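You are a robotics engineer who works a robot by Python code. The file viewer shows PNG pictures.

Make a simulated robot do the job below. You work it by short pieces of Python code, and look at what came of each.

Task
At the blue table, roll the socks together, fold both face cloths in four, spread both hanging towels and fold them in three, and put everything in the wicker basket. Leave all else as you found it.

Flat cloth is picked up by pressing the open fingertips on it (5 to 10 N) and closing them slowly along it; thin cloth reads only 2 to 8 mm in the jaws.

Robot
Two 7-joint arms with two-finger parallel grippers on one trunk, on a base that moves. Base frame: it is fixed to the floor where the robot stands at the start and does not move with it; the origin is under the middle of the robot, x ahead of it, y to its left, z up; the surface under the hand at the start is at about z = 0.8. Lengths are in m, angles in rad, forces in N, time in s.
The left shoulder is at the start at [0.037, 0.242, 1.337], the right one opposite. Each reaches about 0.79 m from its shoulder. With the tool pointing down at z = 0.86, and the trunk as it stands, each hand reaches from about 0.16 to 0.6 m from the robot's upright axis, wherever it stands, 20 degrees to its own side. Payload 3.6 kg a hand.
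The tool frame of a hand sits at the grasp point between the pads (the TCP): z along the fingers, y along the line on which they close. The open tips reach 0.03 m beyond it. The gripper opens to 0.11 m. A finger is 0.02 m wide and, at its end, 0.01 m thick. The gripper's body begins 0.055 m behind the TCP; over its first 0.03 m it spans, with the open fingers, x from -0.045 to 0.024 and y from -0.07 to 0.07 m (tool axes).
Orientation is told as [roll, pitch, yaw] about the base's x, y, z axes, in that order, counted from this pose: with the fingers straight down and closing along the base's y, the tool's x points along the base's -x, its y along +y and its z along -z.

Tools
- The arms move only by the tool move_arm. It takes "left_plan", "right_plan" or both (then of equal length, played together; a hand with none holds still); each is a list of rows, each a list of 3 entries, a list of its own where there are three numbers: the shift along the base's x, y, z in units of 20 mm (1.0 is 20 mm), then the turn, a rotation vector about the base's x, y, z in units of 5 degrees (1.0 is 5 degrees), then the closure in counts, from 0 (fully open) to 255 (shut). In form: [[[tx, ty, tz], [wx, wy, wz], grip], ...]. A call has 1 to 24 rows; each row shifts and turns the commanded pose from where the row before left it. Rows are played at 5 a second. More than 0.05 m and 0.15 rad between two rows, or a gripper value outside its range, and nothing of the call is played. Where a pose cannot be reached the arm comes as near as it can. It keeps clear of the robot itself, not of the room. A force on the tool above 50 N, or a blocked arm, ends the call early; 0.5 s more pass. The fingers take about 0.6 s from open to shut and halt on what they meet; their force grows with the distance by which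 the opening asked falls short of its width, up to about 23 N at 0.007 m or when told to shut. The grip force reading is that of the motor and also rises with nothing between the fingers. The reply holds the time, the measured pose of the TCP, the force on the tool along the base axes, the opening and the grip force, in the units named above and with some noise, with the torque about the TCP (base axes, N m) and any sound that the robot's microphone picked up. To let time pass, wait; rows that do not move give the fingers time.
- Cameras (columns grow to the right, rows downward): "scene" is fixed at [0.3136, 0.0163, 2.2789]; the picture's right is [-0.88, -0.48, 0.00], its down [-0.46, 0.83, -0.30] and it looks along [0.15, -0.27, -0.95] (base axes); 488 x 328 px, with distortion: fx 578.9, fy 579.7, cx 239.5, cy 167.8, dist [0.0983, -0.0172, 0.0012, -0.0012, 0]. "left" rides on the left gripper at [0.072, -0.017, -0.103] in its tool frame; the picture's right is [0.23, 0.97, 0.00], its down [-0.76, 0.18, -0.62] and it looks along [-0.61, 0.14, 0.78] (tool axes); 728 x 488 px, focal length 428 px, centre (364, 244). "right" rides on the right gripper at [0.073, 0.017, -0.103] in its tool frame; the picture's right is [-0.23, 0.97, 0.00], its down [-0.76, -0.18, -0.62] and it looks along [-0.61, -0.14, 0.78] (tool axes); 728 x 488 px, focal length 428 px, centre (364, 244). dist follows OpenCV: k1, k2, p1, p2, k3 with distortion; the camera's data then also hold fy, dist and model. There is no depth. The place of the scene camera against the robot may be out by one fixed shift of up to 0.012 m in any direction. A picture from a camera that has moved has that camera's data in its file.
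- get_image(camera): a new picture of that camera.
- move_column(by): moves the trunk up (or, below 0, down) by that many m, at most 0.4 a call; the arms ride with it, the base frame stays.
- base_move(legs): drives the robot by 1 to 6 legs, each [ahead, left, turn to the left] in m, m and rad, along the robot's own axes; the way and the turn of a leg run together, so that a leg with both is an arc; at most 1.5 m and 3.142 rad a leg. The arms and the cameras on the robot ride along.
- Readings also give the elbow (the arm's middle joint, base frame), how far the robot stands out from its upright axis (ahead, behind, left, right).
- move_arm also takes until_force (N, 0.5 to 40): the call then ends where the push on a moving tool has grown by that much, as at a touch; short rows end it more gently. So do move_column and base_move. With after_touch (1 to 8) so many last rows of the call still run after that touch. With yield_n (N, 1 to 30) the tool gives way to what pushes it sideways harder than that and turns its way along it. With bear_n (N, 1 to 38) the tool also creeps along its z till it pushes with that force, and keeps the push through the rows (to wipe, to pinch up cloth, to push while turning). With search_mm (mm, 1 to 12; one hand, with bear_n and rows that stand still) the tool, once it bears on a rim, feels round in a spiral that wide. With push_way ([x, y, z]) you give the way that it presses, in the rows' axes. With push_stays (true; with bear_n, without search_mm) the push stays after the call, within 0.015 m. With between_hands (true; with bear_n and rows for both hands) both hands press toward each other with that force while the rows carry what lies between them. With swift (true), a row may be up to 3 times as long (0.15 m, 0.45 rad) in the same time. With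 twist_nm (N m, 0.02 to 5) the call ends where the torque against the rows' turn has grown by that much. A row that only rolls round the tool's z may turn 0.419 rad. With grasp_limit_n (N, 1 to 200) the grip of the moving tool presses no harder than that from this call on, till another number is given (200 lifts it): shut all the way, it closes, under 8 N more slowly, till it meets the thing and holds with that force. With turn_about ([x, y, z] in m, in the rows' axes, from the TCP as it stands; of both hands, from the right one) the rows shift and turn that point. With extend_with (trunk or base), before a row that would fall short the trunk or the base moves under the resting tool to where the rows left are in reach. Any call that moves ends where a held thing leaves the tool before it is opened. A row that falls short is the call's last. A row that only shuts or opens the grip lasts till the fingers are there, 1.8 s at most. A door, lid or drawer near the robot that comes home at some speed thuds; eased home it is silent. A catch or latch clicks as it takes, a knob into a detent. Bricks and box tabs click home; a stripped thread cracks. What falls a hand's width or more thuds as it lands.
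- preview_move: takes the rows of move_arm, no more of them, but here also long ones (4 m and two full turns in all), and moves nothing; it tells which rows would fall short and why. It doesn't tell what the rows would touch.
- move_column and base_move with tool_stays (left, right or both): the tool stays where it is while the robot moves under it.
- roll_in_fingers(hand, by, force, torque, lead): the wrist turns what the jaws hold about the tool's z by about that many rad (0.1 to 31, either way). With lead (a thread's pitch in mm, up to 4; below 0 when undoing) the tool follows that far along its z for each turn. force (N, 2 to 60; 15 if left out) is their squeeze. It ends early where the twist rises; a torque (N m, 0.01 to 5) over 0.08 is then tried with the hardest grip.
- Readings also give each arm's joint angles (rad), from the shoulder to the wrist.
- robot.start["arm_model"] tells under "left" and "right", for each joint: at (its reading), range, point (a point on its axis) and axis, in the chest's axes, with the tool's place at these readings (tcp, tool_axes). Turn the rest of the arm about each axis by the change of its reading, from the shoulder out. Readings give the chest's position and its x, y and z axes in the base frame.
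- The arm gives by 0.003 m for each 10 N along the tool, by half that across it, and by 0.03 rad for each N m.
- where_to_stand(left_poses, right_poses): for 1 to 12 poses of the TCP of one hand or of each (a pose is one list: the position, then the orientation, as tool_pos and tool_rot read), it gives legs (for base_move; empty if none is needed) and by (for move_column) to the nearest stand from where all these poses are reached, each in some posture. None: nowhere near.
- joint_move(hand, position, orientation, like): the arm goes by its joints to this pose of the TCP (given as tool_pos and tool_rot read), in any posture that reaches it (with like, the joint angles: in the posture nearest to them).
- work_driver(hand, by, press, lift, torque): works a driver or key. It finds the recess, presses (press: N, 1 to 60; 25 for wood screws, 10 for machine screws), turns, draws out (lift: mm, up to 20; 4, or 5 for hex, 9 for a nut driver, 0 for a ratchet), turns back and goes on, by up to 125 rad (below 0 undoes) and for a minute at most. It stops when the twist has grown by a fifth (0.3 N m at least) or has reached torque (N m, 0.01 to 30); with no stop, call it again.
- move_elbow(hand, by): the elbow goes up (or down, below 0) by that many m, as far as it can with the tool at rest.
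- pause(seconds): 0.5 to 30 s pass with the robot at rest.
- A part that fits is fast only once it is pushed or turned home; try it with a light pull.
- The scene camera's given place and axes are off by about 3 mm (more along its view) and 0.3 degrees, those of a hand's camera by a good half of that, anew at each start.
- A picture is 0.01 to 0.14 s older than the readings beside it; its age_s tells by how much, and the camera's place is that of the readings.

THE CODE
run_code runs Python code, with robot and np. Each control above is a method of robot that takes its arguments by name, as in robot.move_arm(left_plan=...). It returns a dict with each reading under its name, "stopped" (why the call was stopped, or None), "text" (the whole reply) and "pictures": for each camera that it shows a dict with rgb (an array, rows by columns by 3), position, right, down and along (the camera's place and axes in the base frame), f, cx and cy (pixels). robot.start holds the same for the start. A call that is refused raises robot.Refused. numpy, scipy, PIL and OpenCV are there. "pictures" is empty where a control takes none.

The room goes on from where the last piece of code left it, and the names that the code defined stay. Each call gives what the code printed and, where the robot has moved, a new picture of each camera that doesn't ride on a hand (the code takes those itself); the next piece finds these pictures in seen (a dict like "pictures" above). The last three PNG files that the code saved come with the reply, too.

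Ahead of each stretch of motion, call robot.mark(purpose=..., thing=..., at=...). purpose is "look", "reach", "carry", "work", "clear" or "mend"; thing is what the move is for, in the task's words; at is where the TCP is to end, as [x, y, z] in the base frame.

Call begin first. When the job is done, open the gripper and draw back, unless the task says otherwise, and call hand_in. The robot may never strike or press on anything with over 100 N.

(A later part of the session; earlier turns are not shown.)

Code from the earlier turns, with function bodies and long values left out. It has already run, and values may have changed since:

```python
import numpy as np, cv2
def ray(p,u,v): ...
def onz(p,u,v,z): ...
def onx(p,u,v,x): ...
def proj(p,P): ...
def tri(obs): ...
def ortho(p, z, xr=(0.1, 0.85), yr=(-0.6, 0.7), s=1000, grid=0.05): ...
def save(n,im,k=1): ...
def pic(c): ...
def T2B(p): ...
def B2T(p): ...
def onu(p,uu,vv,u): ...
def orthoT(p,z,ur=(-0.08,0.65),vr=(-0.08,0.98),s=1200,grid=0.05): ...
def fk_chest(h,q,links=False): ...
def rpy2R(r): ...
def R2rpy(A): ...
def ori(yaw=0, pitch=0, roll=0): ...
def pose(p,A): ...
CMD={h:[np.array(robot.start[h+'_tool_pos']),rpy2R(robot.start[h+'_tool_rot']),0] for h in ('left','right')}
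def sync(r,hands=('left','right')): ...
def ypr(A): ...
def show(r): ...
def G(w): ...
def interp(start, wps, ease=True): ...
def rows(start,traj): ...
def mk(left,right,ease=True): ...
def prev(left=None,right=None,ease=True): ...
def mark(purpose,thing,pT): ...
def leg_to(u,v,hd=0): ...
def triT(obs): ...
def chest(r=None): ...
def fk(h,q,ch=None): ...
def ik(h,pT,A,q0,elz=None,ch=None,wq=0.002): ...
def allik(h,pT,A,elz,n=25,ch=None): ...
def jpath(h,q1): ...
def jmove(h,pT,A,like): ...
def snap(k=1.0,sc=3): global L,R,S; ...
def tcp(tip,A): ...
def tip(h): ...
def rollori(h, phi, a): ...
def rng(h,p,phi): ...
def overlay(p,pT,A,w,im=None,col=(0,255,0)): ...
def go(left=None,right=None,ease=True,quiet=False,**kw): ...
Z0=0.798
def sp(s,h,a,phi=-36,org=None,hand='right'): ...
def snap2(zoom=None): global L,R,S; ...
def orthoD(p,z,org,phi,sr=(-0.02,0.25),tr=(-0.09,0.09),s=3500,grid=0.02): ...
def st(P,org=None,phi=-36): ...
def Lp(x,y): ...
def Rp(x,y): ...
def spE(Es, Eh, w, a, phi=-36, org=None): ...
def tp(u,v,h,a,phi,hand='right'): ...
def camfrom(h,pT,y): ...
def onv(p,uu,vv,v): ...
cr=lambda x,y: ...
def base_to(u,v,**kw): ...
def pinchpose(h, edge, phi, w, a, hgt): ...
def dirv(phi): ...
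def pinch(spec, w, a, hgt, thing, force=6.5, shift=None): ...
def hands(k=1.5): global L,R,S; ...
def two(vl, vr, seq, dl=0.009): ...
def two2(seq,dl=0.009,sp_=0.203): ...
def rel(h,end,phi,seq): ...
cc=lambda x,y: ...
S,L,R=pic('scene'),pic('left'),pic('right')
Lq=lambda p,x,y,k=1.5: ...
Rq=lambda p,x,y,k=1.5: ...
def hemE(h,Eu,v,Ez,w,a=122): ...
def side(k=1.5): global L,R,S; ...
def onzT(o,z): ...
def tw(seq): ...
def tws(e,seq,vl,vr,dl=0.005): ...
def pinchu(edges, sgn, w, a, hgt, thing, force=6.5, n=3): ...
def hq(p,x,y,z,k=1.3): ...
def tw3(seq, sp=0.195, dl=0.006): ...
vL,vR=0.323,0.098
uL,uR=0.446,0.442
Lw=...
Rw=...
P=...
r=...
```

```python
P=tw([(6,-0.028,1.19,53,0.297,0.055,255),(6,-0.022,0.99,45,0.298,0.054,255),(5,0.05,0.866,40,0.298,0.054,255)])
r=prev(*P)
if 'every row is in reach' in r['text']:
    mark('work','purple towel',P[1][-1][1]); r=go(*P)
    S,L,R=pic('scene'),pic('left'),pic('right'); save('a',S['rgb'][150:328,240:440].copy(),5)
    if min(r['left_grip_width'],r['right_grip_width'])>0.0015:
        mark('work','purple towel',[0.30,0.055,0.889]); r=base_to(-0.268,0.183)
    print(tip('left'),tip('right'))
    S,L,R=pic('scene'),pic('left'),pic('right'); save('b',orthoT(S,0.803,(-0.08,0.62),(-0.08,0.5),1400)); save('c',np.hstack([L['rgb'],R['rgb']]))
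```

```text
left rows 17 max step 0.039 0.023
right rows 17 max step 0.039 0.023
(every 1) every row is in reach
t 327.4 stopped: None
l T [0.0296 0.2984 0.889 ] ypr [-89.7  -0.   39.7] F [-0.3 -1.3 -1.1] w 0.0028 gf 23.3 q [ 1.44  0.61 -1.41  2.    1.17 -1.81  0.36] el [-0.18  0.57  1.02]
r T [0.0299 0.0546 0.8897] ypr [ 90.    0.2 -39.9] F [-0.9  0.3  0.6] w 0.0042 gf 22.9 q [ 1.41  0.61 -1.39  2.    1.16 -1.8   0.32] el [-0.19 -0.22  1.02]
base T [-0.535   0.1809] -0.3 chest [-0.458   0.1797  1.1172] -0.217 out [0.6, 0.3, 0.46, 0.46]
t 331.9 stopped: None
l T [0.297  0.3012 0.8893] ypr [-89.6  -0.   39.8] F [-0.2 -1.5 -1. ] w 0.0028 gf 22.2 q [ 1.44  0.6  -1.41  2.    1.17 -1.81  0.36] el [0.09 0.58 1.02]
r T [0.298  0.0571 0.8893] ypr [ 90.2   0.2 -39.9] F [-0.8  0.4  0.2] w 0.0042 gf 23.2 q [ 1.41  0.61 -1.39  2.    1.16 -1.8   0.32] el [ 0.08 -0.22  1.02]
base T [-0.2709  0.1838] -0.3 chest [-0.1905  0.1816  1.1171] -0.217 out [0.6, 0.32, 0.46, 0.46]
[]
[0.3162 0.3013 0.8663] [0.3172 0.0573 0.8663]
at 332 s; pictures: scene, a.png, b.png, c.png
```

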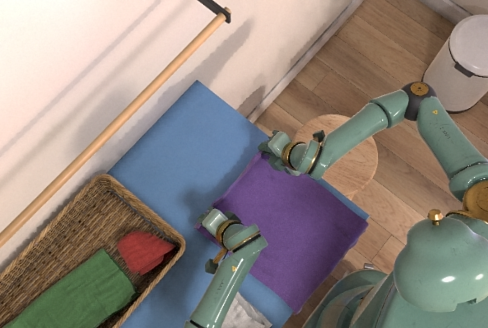

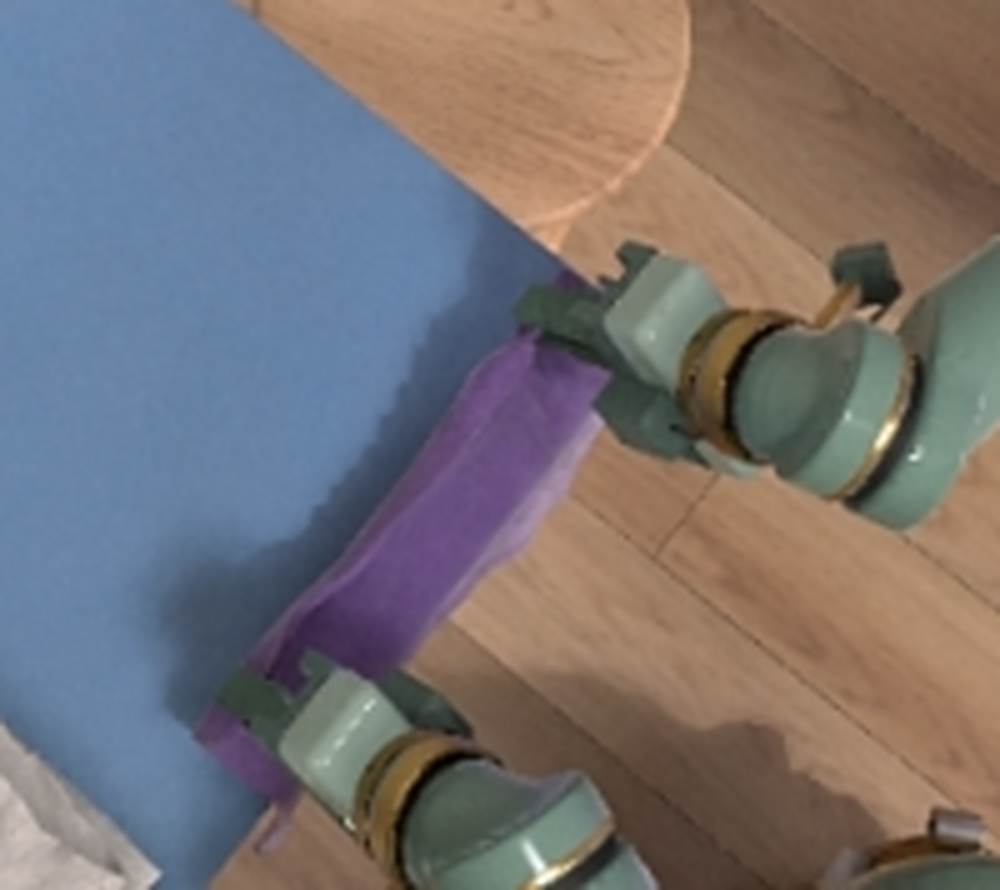

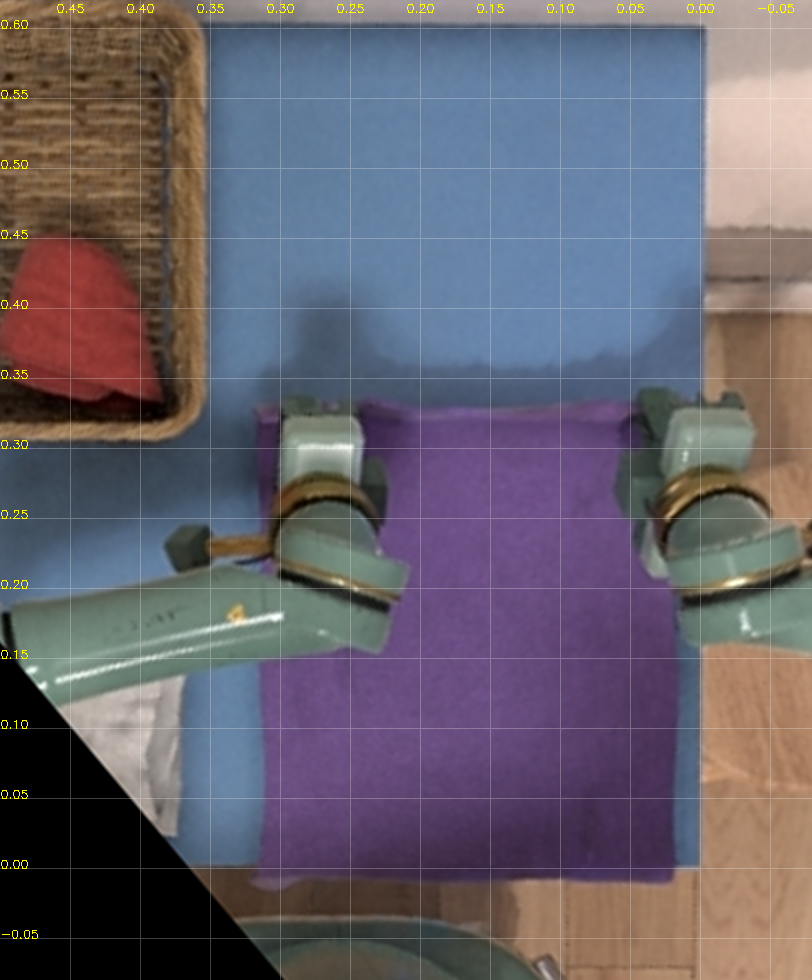

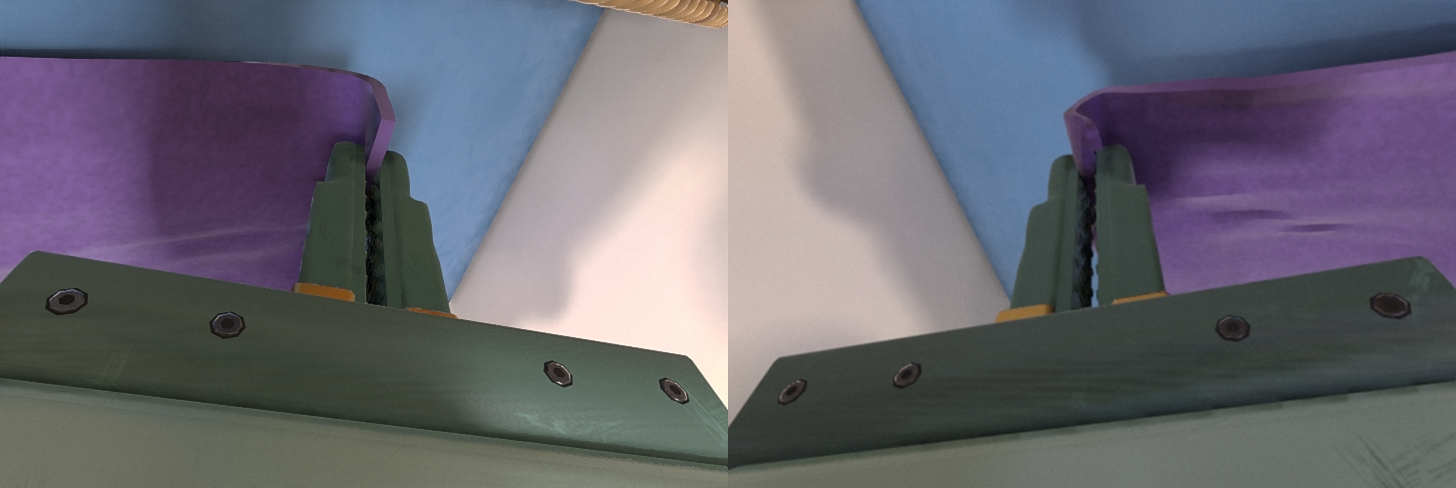

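```python
P=tw([(5,0.40,0.85,36,0.302,0.058,255),(5,0.472,0.828,34,0.302,0.058,255)])
P=([(n,p+np.array([0.004,0,0]),A,g) for n,p,A,g in P[0]],P[1])
r=prev(*P)
if 'every row is in reach' in r['text']:
    mark('work','purple towel',P[1][-1][1])
    r=go(*P)
    S,L,R=pic('scene'),pic('left'),pic('right'); save('a',orthoT(S,0.803,(-0.08,0.62),(-0.08,0.5),1400)); save('c',np.hstack([L['rgb'],R['rgb']]))
```

```text
left rows 10 max step 0.024 0.013
right rows 10 max step 0.023 0.014
(every 1) every row is in reach
t 336.2 stopped: None
l T [0.459  0.3015 0.8529] ypr [-90.1  -0.1  34.1] F [-0.2 -1.1 -0.9] w 0.0028 gf 23.5 q [ 1.48  0.28 -1.33  1.07  1.18 -1.34 -0.33] el [0.12 0.48 1.02]
r T [0.4553 0.0582 0.853 ] ypr [ 90.    0.1 -33.9] F [-0.9  0.1  0.5] w 0.0042 gf 22.5 q [ 1.46  0.28 -1.31  1.09  1.17 -1.36 -0.33] el [ 0.12 -0.12  1.02]
base T [-0.2709  0.1838] -0.3 chest [-0.1901  0.1817  1.1171] -0.218 out [0.75, 0.32, 0.37, 0.38]
at 336 s; pictures: scene, a.png, c.png
```

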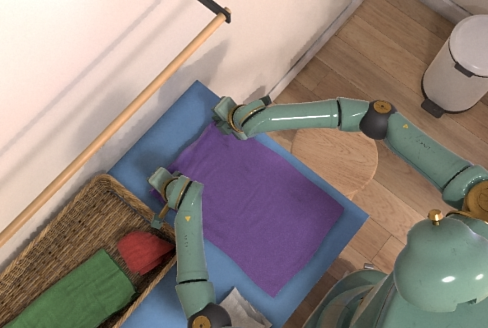

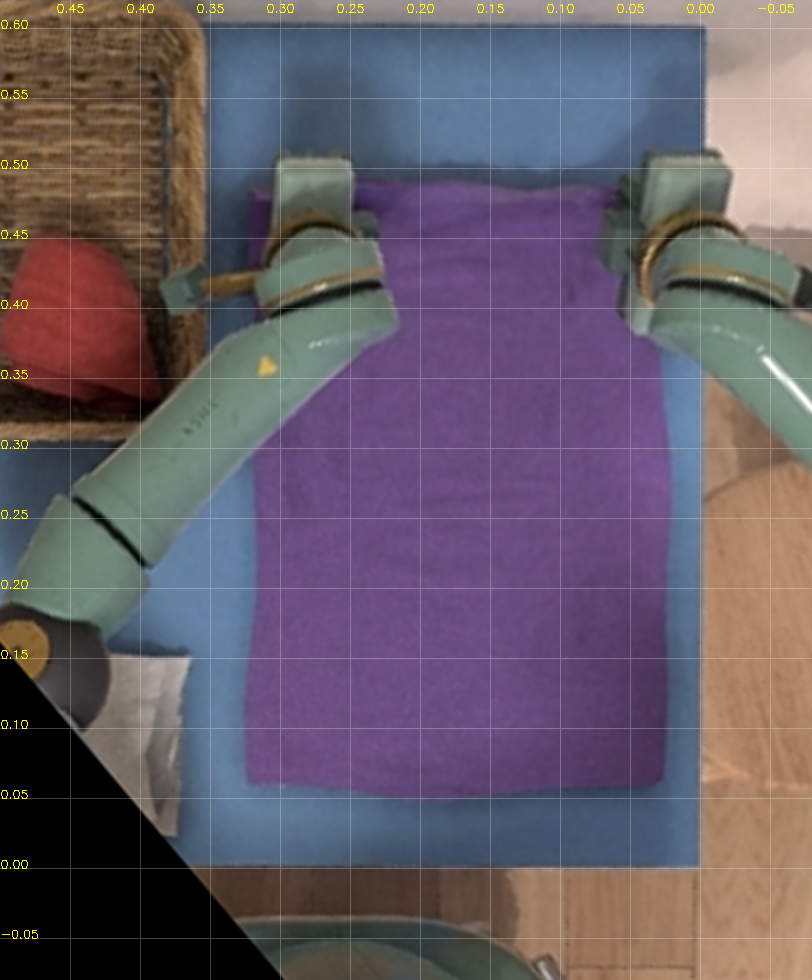

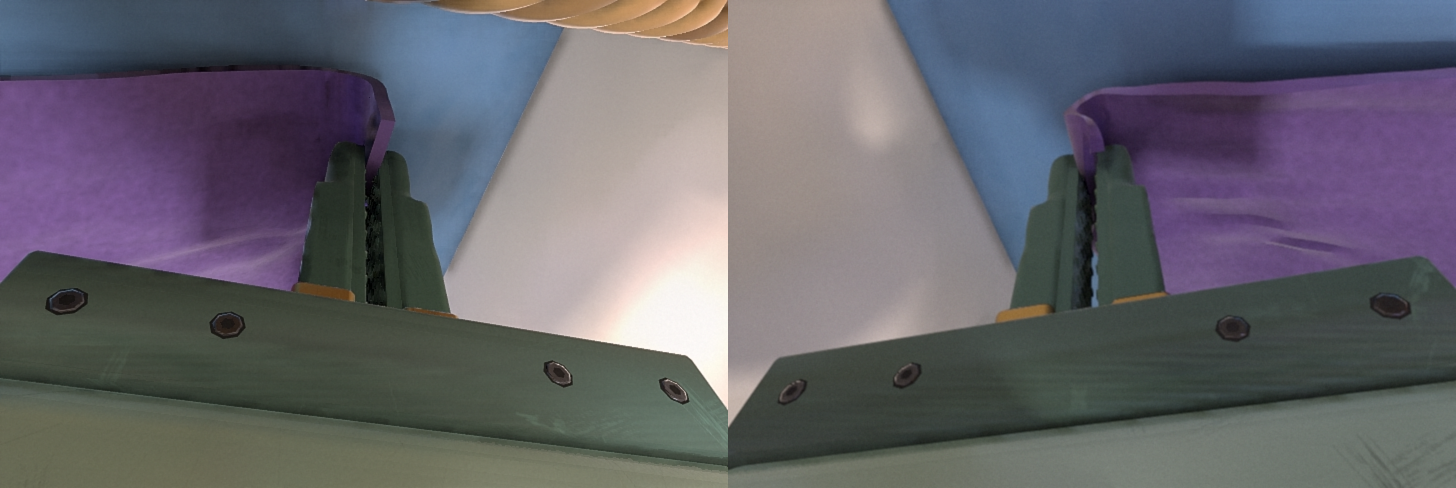

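```python
g0=G(0.022); gp=G(0.031)
P1=tw([(2,0.479,0.824,34,0.302,0.058,g0),(3,0.503,0.821,35,0.302,0.058,g0)])
P2=tw([(3,0.485,0.862,35,0.302,0.058,g0),(5,0.33,0.895,26,0.302,0.057,gp),(5,0.15,0.88,10,0.302,0.056,gp),(4,0.073,0.840,4,0.302,0.056,gp)])
r=prev(P1[0]+P2[0],P1[1]+P2[1])
if 'every row is in reach' in r['text']:
    mark('work','purple towel',P1[1][-1][1]); r=go(*P1,ease=False,quiet=True)
    mark('reach','purple towel',P2[1][-1][1]); r=go(*P2)
    snap(1.0,2); save('a',orthoT(S,0.803,(-0.08,0.62),(-0.08,0.5),1600))
```

```text
left rows 22 max step 0.038 0.056
right rows 22 max step 0.038 0.056
(every 1) every row is in reach
t 342.4 stopped: None
l T [0.0706 0.3019 0.8696] ypr [-90.   -0.    3.9] F [ 0.1 -0.1 -0.2] w 0.0308 gf 0.0 q [ 1.62  0.65 -1.62  2.44  1.92 -1.94  0.84] el [0.09 0.59 1.06]
r T [0.071  0.0564 0.8698] ypr [89.9 -0.2 -4.1] F [ 0.  -0.1  0.2] w 0.0294 gf 0.1 q [ 1.59  0.67 -1.6   2.44  1.93 -1.97  0.84] el [ 0.09 -0.23  1.06]
base T [-0.2709  0.1838] -0.3 chest [-0.1899  0.1815  1.1163] -0.218 out [0.43, 0.32, 0.47, 0.47]
at 342 s; pictures: scene, b.png, c.png, a.png
```

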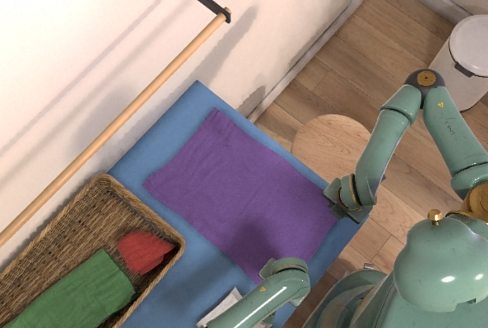

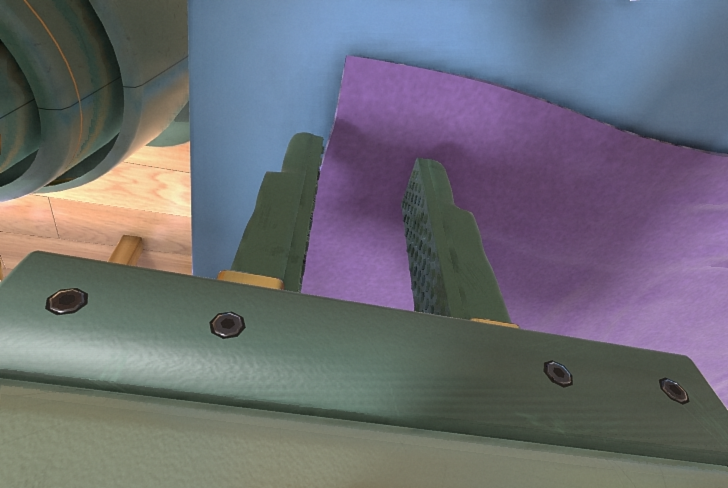

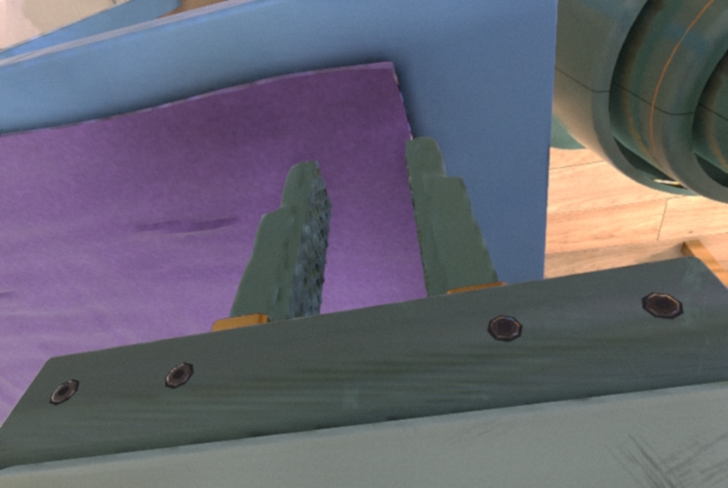

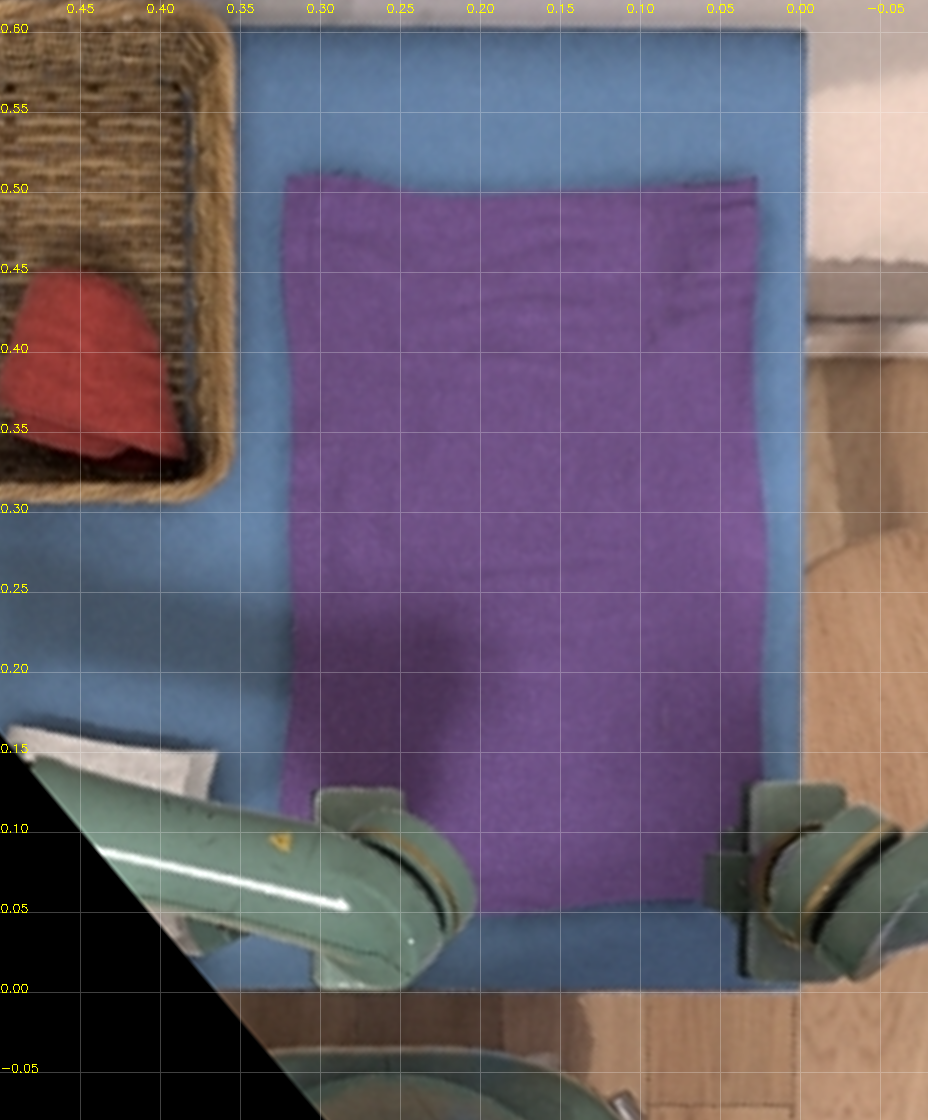

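```python
eL=[onzT((L,*p),0.803).round(4) for p in ((346,56),(335,115),(321,165),(301,290))]
eR=[onzT((R,*p),0.803).round(4) for p in ((393,61),(405,110),(411,135),(427,295))]
print(eL,eR)
def pinchu(edges,sgn,w,a,hgt,thing,force=6.5,n=3):
    # edge pinch with the closing line along u; sgn=+1: the cloth lies beyond the edge, -1: this side of it
    P={}
    for h,e in edges.items():
        A=rollori(h,0,sgn*a); P[h]=(tcp([e[0]+sgn*(w/2-0.003),e[1],Z0+hgt],A),A,G(w))
    mark('reach',thing,list(P.values())[0][0])
    go(**{h:[(n,*P[h])] for h in P},quiet=True)
    d=sgn*dirv(0)
    return go(**{h:[(2,None,None,None),(4,B2T(CMD[h][0])+(w/2-0.006)*d,None,G(0.012)),(1,B2T(CMD[h][0])+(w/2-0.002)*d,None,255),(3,None,None,255)] for h in P},ease=False,bear_n=force)
E={'left':(eL[1][0],eL[0][1]-0.025),'right':(eR[1][0],eR[0][1]+0.025)}; print(E)
if abs(E['left'][0]-0.062)<0.008 and abs(E['right'][0]-0.059)<0.008:
    r=pinchu(E,+1,0.031,4,0.005,'purple towel')
    print(tip('left'),tip('right')); hands(1.3)
```

```text
[array([0.0619, 0.3298, 0.803 ]), array([0.0621, 0.3064, 0.803 ]), array([0.0604, 0.2828, 0.803 ]), array([0.0625, 0.2041, 0.803 ])] [array([0.0579, 0.0313, 0.803 ]), array([0.0567, 0.0508, 0.803 ]), array([0.0561, 0.0619, 0.803 ]), array([0.0626, 0.1573, 0.803 ])]
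{'left': (np.float64(0.0621), np.float64(0.30479999999999996)), 'right': (np.float64(0.0567), np.float64(0.0563))}
t 345.7 stopped: None
l T [0.0852 0.3045 0.8313] ypr [-90.1  -0.1   4. ] F [-0.5 -0.4  6.3] w 0.0042 gf 23.2 q [ 1.48  0.67 -1.62  2.35  1.78 -1.92  0.74] el [0.08 0.59 1.03]
r T [0.0797 0.0564 0.8304] ypr [90.1 -0.1 -4.4] F [-0.1  0.1  7.7] w 0.0042 gf 23.1 q [ 1.47  0.67 -1.62  2.37  1.77 -1.94  0.76] el [ 0.08 -0.23  1.03]
base T [-0.2709  0.1838] -0.3 chest [-0.191   0.1814  1.1169] -0.217 out [0.42, 0.32, 0.47, 0.48]
[0.0873 0.3046 0.8014] [0.082  0.0564 0.8005]
at 346 s; pictures: scene, b.png, c.png
```

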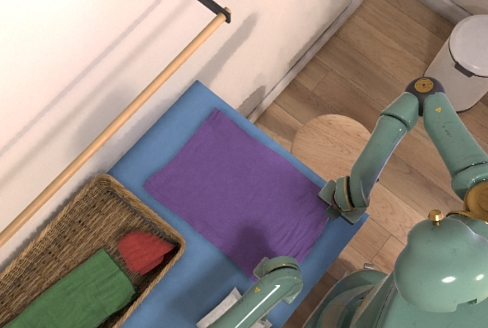

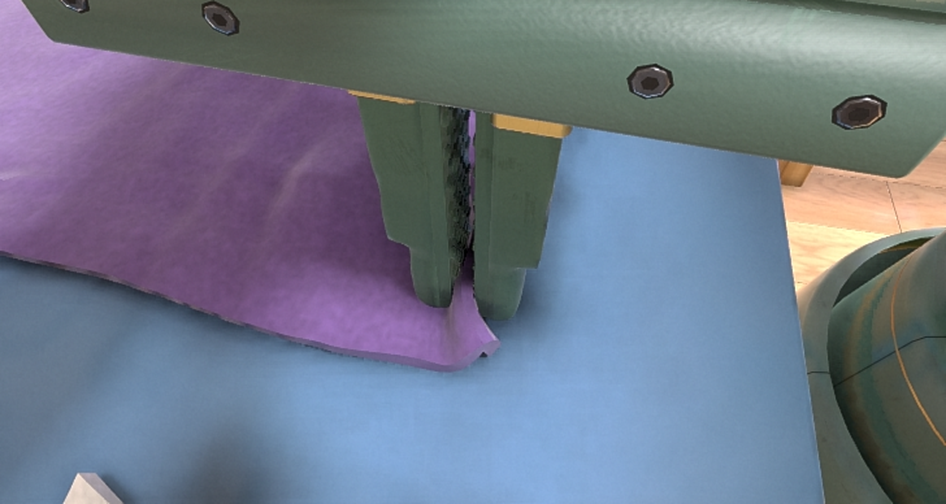

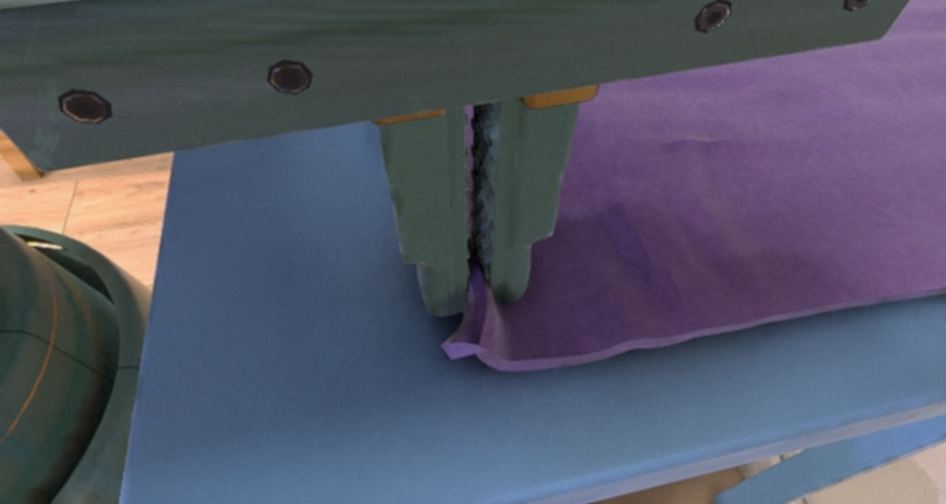

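```python
P=tws(0,[(3,0.074,0.05,0,255),(4,0.049,0.125,-8,255),(3,0.028,0.17,-14,255)],0.3035,0.0555,0.004)
r=prev(*P)
if 'every row is in reach' in r['text']:
    mark('work','purple towel',P[1][-1][1]); r=go(*P)
    S,L,R=pic('scene'),pic('left'),pic('right'); save('a',orthoT(S,0.803,(-0.08,0.62),(-0.08,0.5),1600)); save('c',np.hstack([L['rgb'],R['rgb']]))
```

```text
left rows 10 max step 0.02 0.035
right rows 10 max step 0.02 0.035
(every 1) every row is in reach
t 348.9 stopped: None
l T [0.0404 0.3043 0.9947] ypr [-89.8   0.2 -14. ] F [ 0.3 -0.4  0. ] w 0.0042 gf 23.0 q [ 1.95  0.67 -1.48  2.34  2.67 -1.94  0.75] el [0.09 0.59 1.16]
r T [0.0369 0.0554 0.9947] ypr [89.8  0.2 14.1] F [0.3 0.5 0. ] w 0.0042 gf 22.6 q [ 1.94  0.68 -1.46  2.35  2.68 -1.95  0.76] el [ 0.09 -0.23  1.16]
base T [-0.2709  0.1838] -0.3 chest [-0.1903  0.1816  1.1173] -0.218 out [0.43, 0.32, 0.48, 0.48]
at 349 s; pictures: scene, a.png, c.png
```

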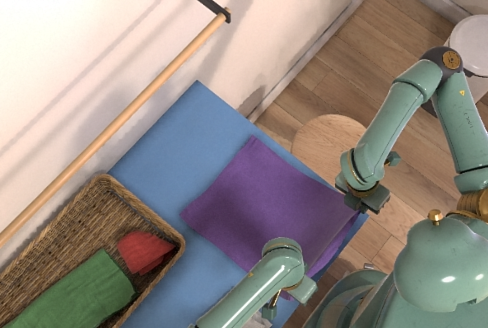

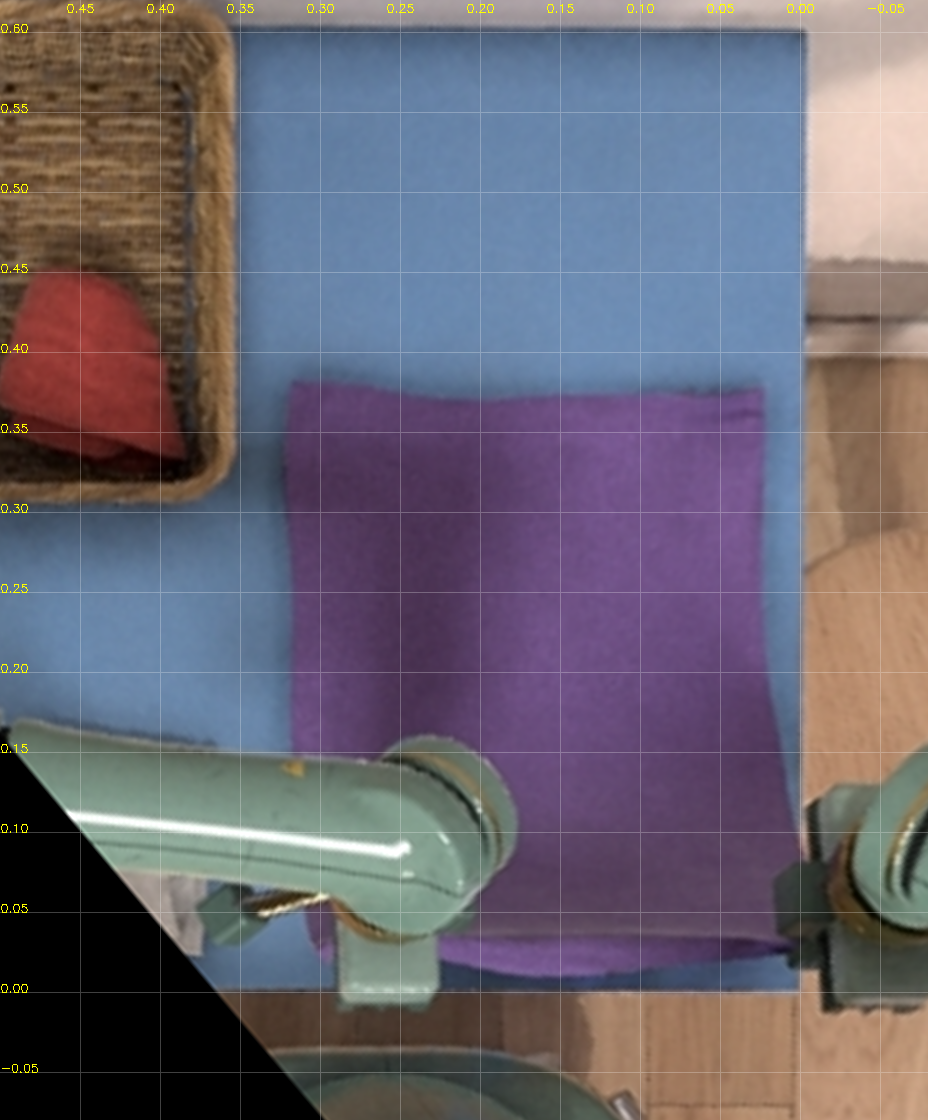

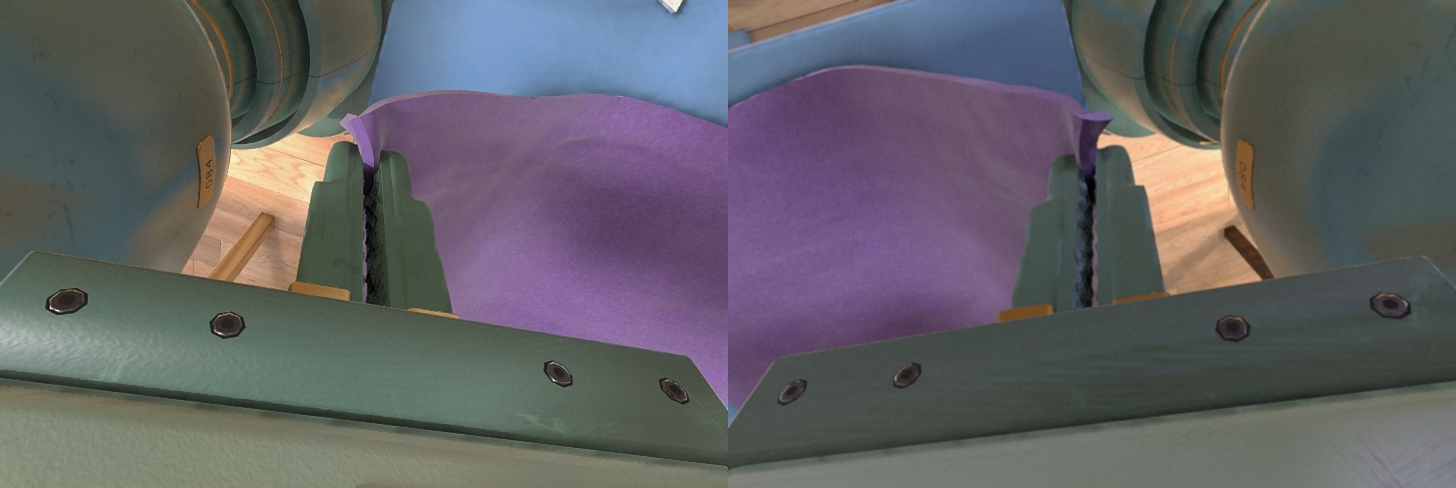

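```python
e=0.183; g0=G(0.02); gp=G(0.031)
P1=tws(e,[(3,-0.105,0.120,-26,255),(3,-0.057,0.082,-34,255),(3,-0.017,0.041,-38,255),(3,0,0.019,-39,255)],0.301,0.053)
P2=tws(e,[(3,-0.004,0.025,-37,g0),(4,0.009,0.019,-12,g0),(3,0.037,0.015,-4,g0)],0.301,0.053)
P3=tws(0,[(3,0.26,0.04,-2,gp),(5,0.358,0.032,0,gp)],0.301,0.053)
r=prev(P1[0]+P2[0]+P3[0],P1[1]+P2[1]+P3[1])
if 'every row is in reach' in r['text']:
    mark('work','purple towel',P1[1][-1][1]); r=go(*P1,quiet=True)
    mark('work','purple towel',P2[1][-1][1]); r=go(*P2,quiet=True)
    mark('reach','purple towel',P3[1][-1][1]); r=go(*P3)
    snap(1.0,2); save('a',orthoT(S,0.805,(-0.08,0.62),(-0.08,0.5),1600))
```

```text
left rows 30 max step 0.031 0.109
right rows 30 max step 0.03 0.109
(every 2) every row is in reach
t 356.9 stopped: None
l T [0.3623 0.3007 0.8594] ypr [-89.9   0.2  -0.3] F [ 0.  -0.2  0.1] w 0.0308 gf 0.1 q [ 1.56  0.26 -1.35  1.03  1.94 -1.95 -0.19] el [0.13 0.48 1.05]
r T [0.3578 0.0525 0.8593] ypr [89.9  0.2  0.6] F [-0.4 -0.1  0.4] w 0.0308 gf 0.0 q [ 1.55  0.29 -1.33  1.07  1.94 -1.97 -0.18] el [ 0.13 -0.12  1.05]
base T [-0.2709  0.1838] -0.3 chest [-0.1901  0.1815  1.1176] -0.217 out [0.69, 0.32, 0.37, 0.38]
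at 357 s; pictures: scene, b.png, c.png, a.png
```

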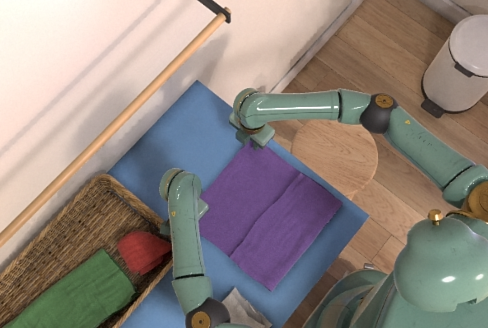

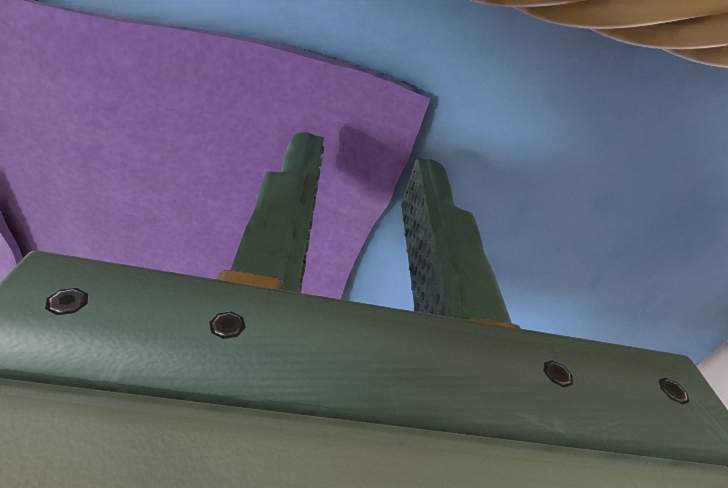

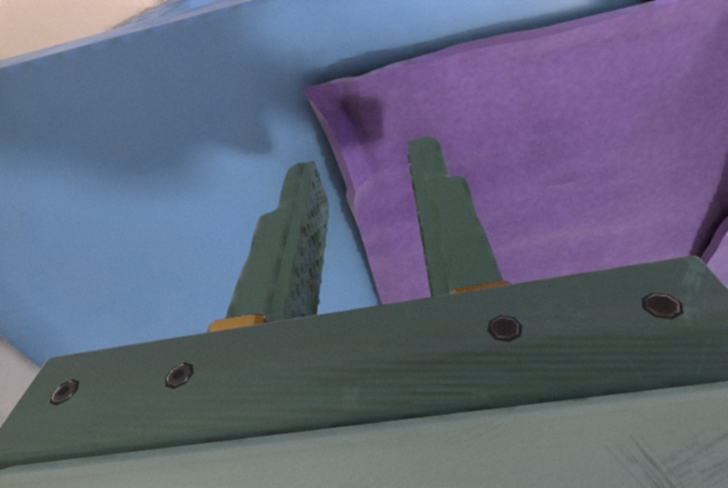

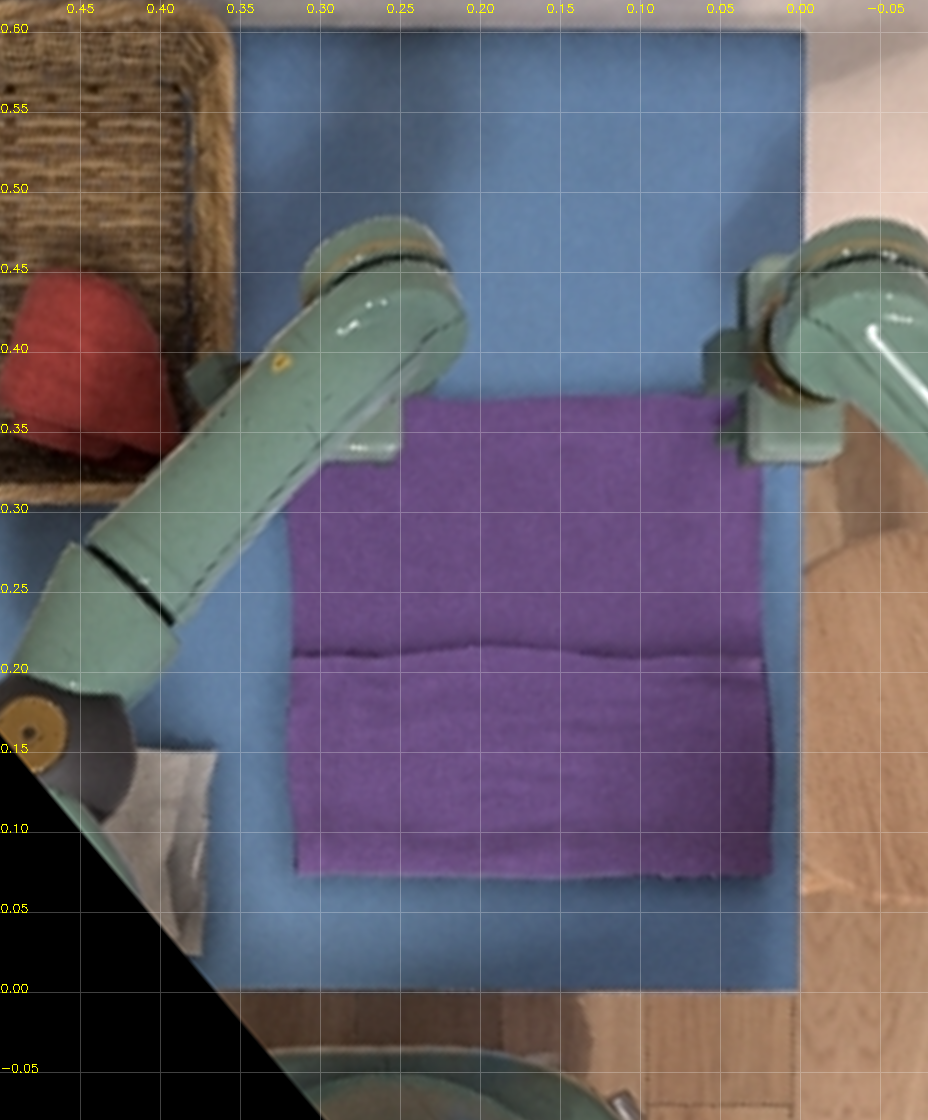

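```python
eL=[onzT((L,*p),0.803).round(4) for p in ((431,97),(414,145),(395,195),(341,297),(330,60))]
eR=[onzT((R,*p),0.803).round(4) for p in ((305,88),(330,145),(349,195),(381,303),(420,55))]
print(eL,eR)
E={'left':(eL[1][0],0.302),'right':(eR[1][0],0.053)}; print(E)
r=prev(*[[(3,*tp(E[h][0]-0.0125,E[h][1],0.005,-3,0,h),None)] for h in E])
if 'every row is in reach' in r['text'] and abs(E['left'][0]-0.38)<0.008 and abs(E['right'][0]-0.372)<0.008:
    r=pinchu(E,-1,0.031,3,0.005,'purple towel')
    print(tip('left'),tip('right')); hands(1.3); save('a',orthoT(S,0.805,(-0.08,0.62),(-0.08,0.5),1600))
```

```text
[array([0.3828, 0.3241, 0.803 ]), array([0.3825, 0.3041, 0.803 ]), array([0.3815, 0.2796, 0.803 ]), array([0.371 , 0.2119, 0.803 ]), array([0.3437, 0.3283, 0.803 ])] [array([0.3726, 0.0269, 0.803 ]), array([0.3699, 0.0508, 0.803 ]), array([0.3684, 0.0753, 0.803 ]), array([0.3686, 0.1448, 0.803 ]), array([0.3298, 0.0253, 0.803 ])]
{'left': (np.float64(0.3825), 0.302), 'right': (np.float64(0.3699), 0.053)}
left rows 3 max step 0.014 0.017
right rows 3 max step 0.013 0.017
(every 1) every row is in reach
t 360.2 stopped: None
l T [0.3575 0.3012 0.832 ] ypr [-89.9  -0.   -2.8] F [1.7 0.  6.9] w 0.0045 gf 23.1 q [ 1.52  0.23 -1.34  0.96  1.92 -1.93 -0.24] el [0.13 0.47 1.04]
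r T [0.3451 0.0527 0.8298] ypr [90.   0.2  3.2] F [ 1.6 -0.2  6. ] w 0.0045 gf 22.7 q [ 1.5   0.28 -1.34  1.06  1.93 -1.95 -0.2 ] el [ 0.12 -0.12  1.03]
base T [-0.2709  0.1838] -0.3 chest [-0.1909  0.1816  1.1174] -0.216 out [0.69, 0.32, 0.36, 0.38]
[0.3561 0.3012 0.802 ] [0.3434 0.0528 0.7998]
at 360 s; pictures: scene, b.png, c.png, a.png
```

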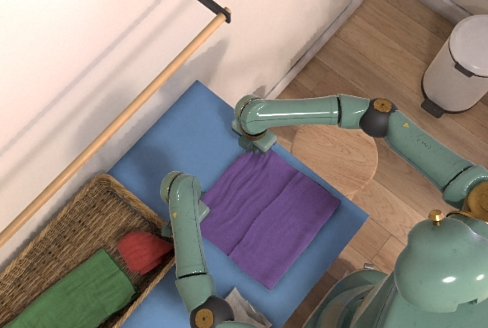

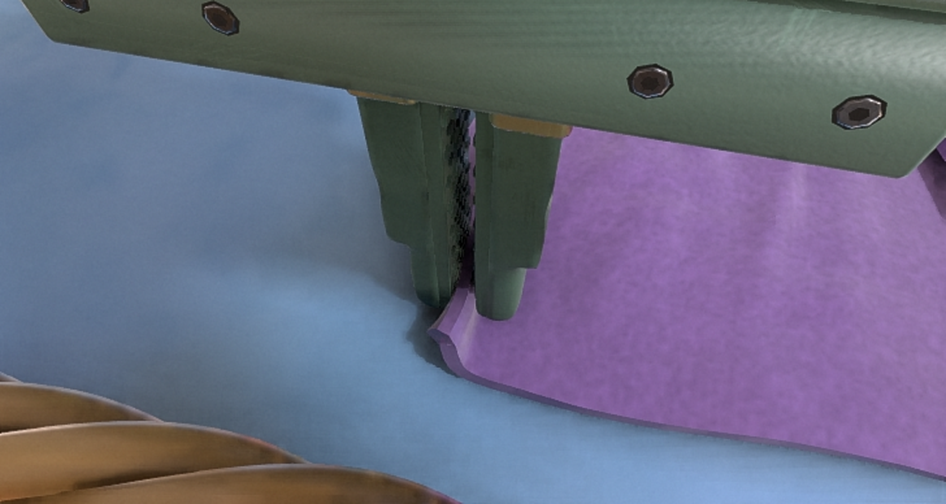

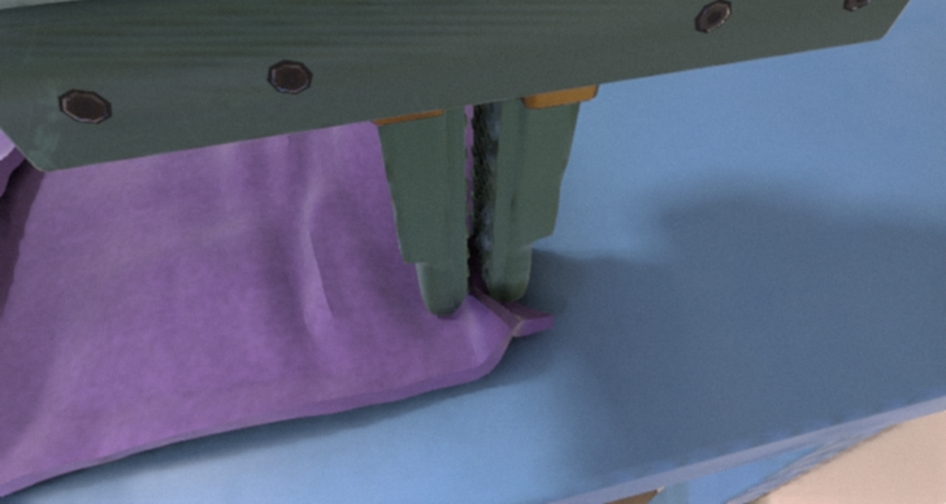

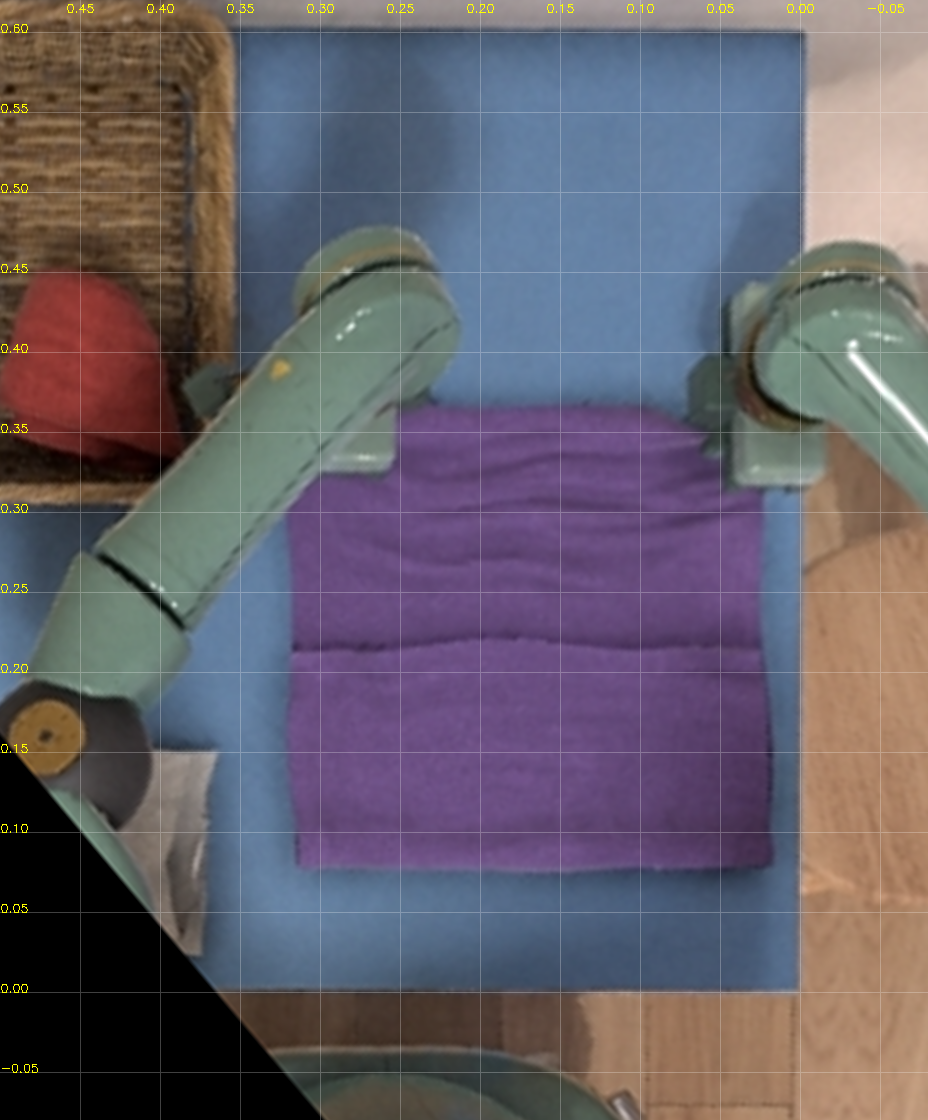

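```python
P=tws(0,[(3,0.333,0.022,0,255),(3,0.284,0.045,8,255)],0.301,0.0525,0.009)
mark('work','purple towel',P[1][-1][1]+np.array([0,0,0.065])); r=go(*P,quiet=True)
assert min(r['left_grip_width'],r['right_grip_width'])>0.002
r=robot.move_column(by=0.065); sync(r); show(r)
e=0.096; g0=G(0.02); gq=G(0.04)
P1=tws(e,[(3,0.125,0.122,22,255),(3,0.060,0.088,32,255),(3,0.018,0.046,34,255),(3,0,0.023,33,255)],0.2985,0.050,0.006)
P2=tws(e,[(3,0.004,0.028,31,g0),(4,-0.009,0.023,12,g0),(3,-0.037,0.019,4,g0)],0.2985,0.050,0.006)
P3=tws(e,[(4,-0.012,0.045,10,gq)],0.275,0.075,0.006)
r=prev(P1[0]+P2[0]+P3[0],P1[1]+P2[1]+P3[1])
if 'every row is in reach' in r['text']:
    mark('work','purple towel',P1[1][-1][1]); r=go(*P1,quiet=True); print(r['left_grip_width'],r['right_grip_width'])
    mark('work','purple towel',P2[1][-1][1]); r=go(*P2,quiet=True)
    mark('reach','purple towel',P3[1][-1][1]); r=go(*P3)
    hands(1.3); save('a',orthoT(S,0.808,(-0.08,0.42),(-0.08,0.5),1600))
```

```text
t 363.1 stopped: None
l T [0.289 0.301 0.932] ypr [-89.9   0.2   7.9] F [-0.2 -0.7 -0.3] w 0.0042 gf 22.8 q [ 1.52  0.47 -1.46  1.52  1.84 -1.82  0.05] el [0.09 0.54 1.12]
r T [0.2804 0.0525 0.9335] ypr [90.  -0.2 -7.9] F [-0.3  0.4 -0.5] w 0.0042 gf 23.2 q [ 1.53  0.5  -1.48  1.57  1.85 -1.82  0.07] el [ 0.09 -0.18  1.13]
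base T [-0.2709  0.1838] -0.3 chest [-0.2129  0.1817  1.1826] -0.152 out [0.6, 0.32, 0.42, 0.43]
left rows 26 max step 0.031 0.083
right rows 26 max step 0.03 0.083
(every 2) every row is in reach
0.0042 0.0042
t 370.8 stopped: None
l T [0.0842 0.2746 0.8724] ypr [-89.9  -0.1   9.9] F [ 0.1 -0.3 -0.5] w 0.0398 gf 0.0 q [ 1.41  0.55 -1.71  2.26  1.59 -1.87  0.77] el [0.07 0.56 1.09]
r T [0.079  0.0748 0.8722] ypr [89.8  0.1 -9.6] F [-0.2  0.4  0.3] w 0.0398 gf 0.1 q [ 1.4   0.6  -1.71  2.29  1.58 -1.86  0.75] el [ 0.06 -0.21  1.09]
base T [-0.2709  0.1838] -0.3 chest [-0.2139  0.1815  1.1827] -0.152 out [0.41, 0.32, 0.44, 0.46]
at 371 s; pictures: scene, b.png, c.png, a.png
```

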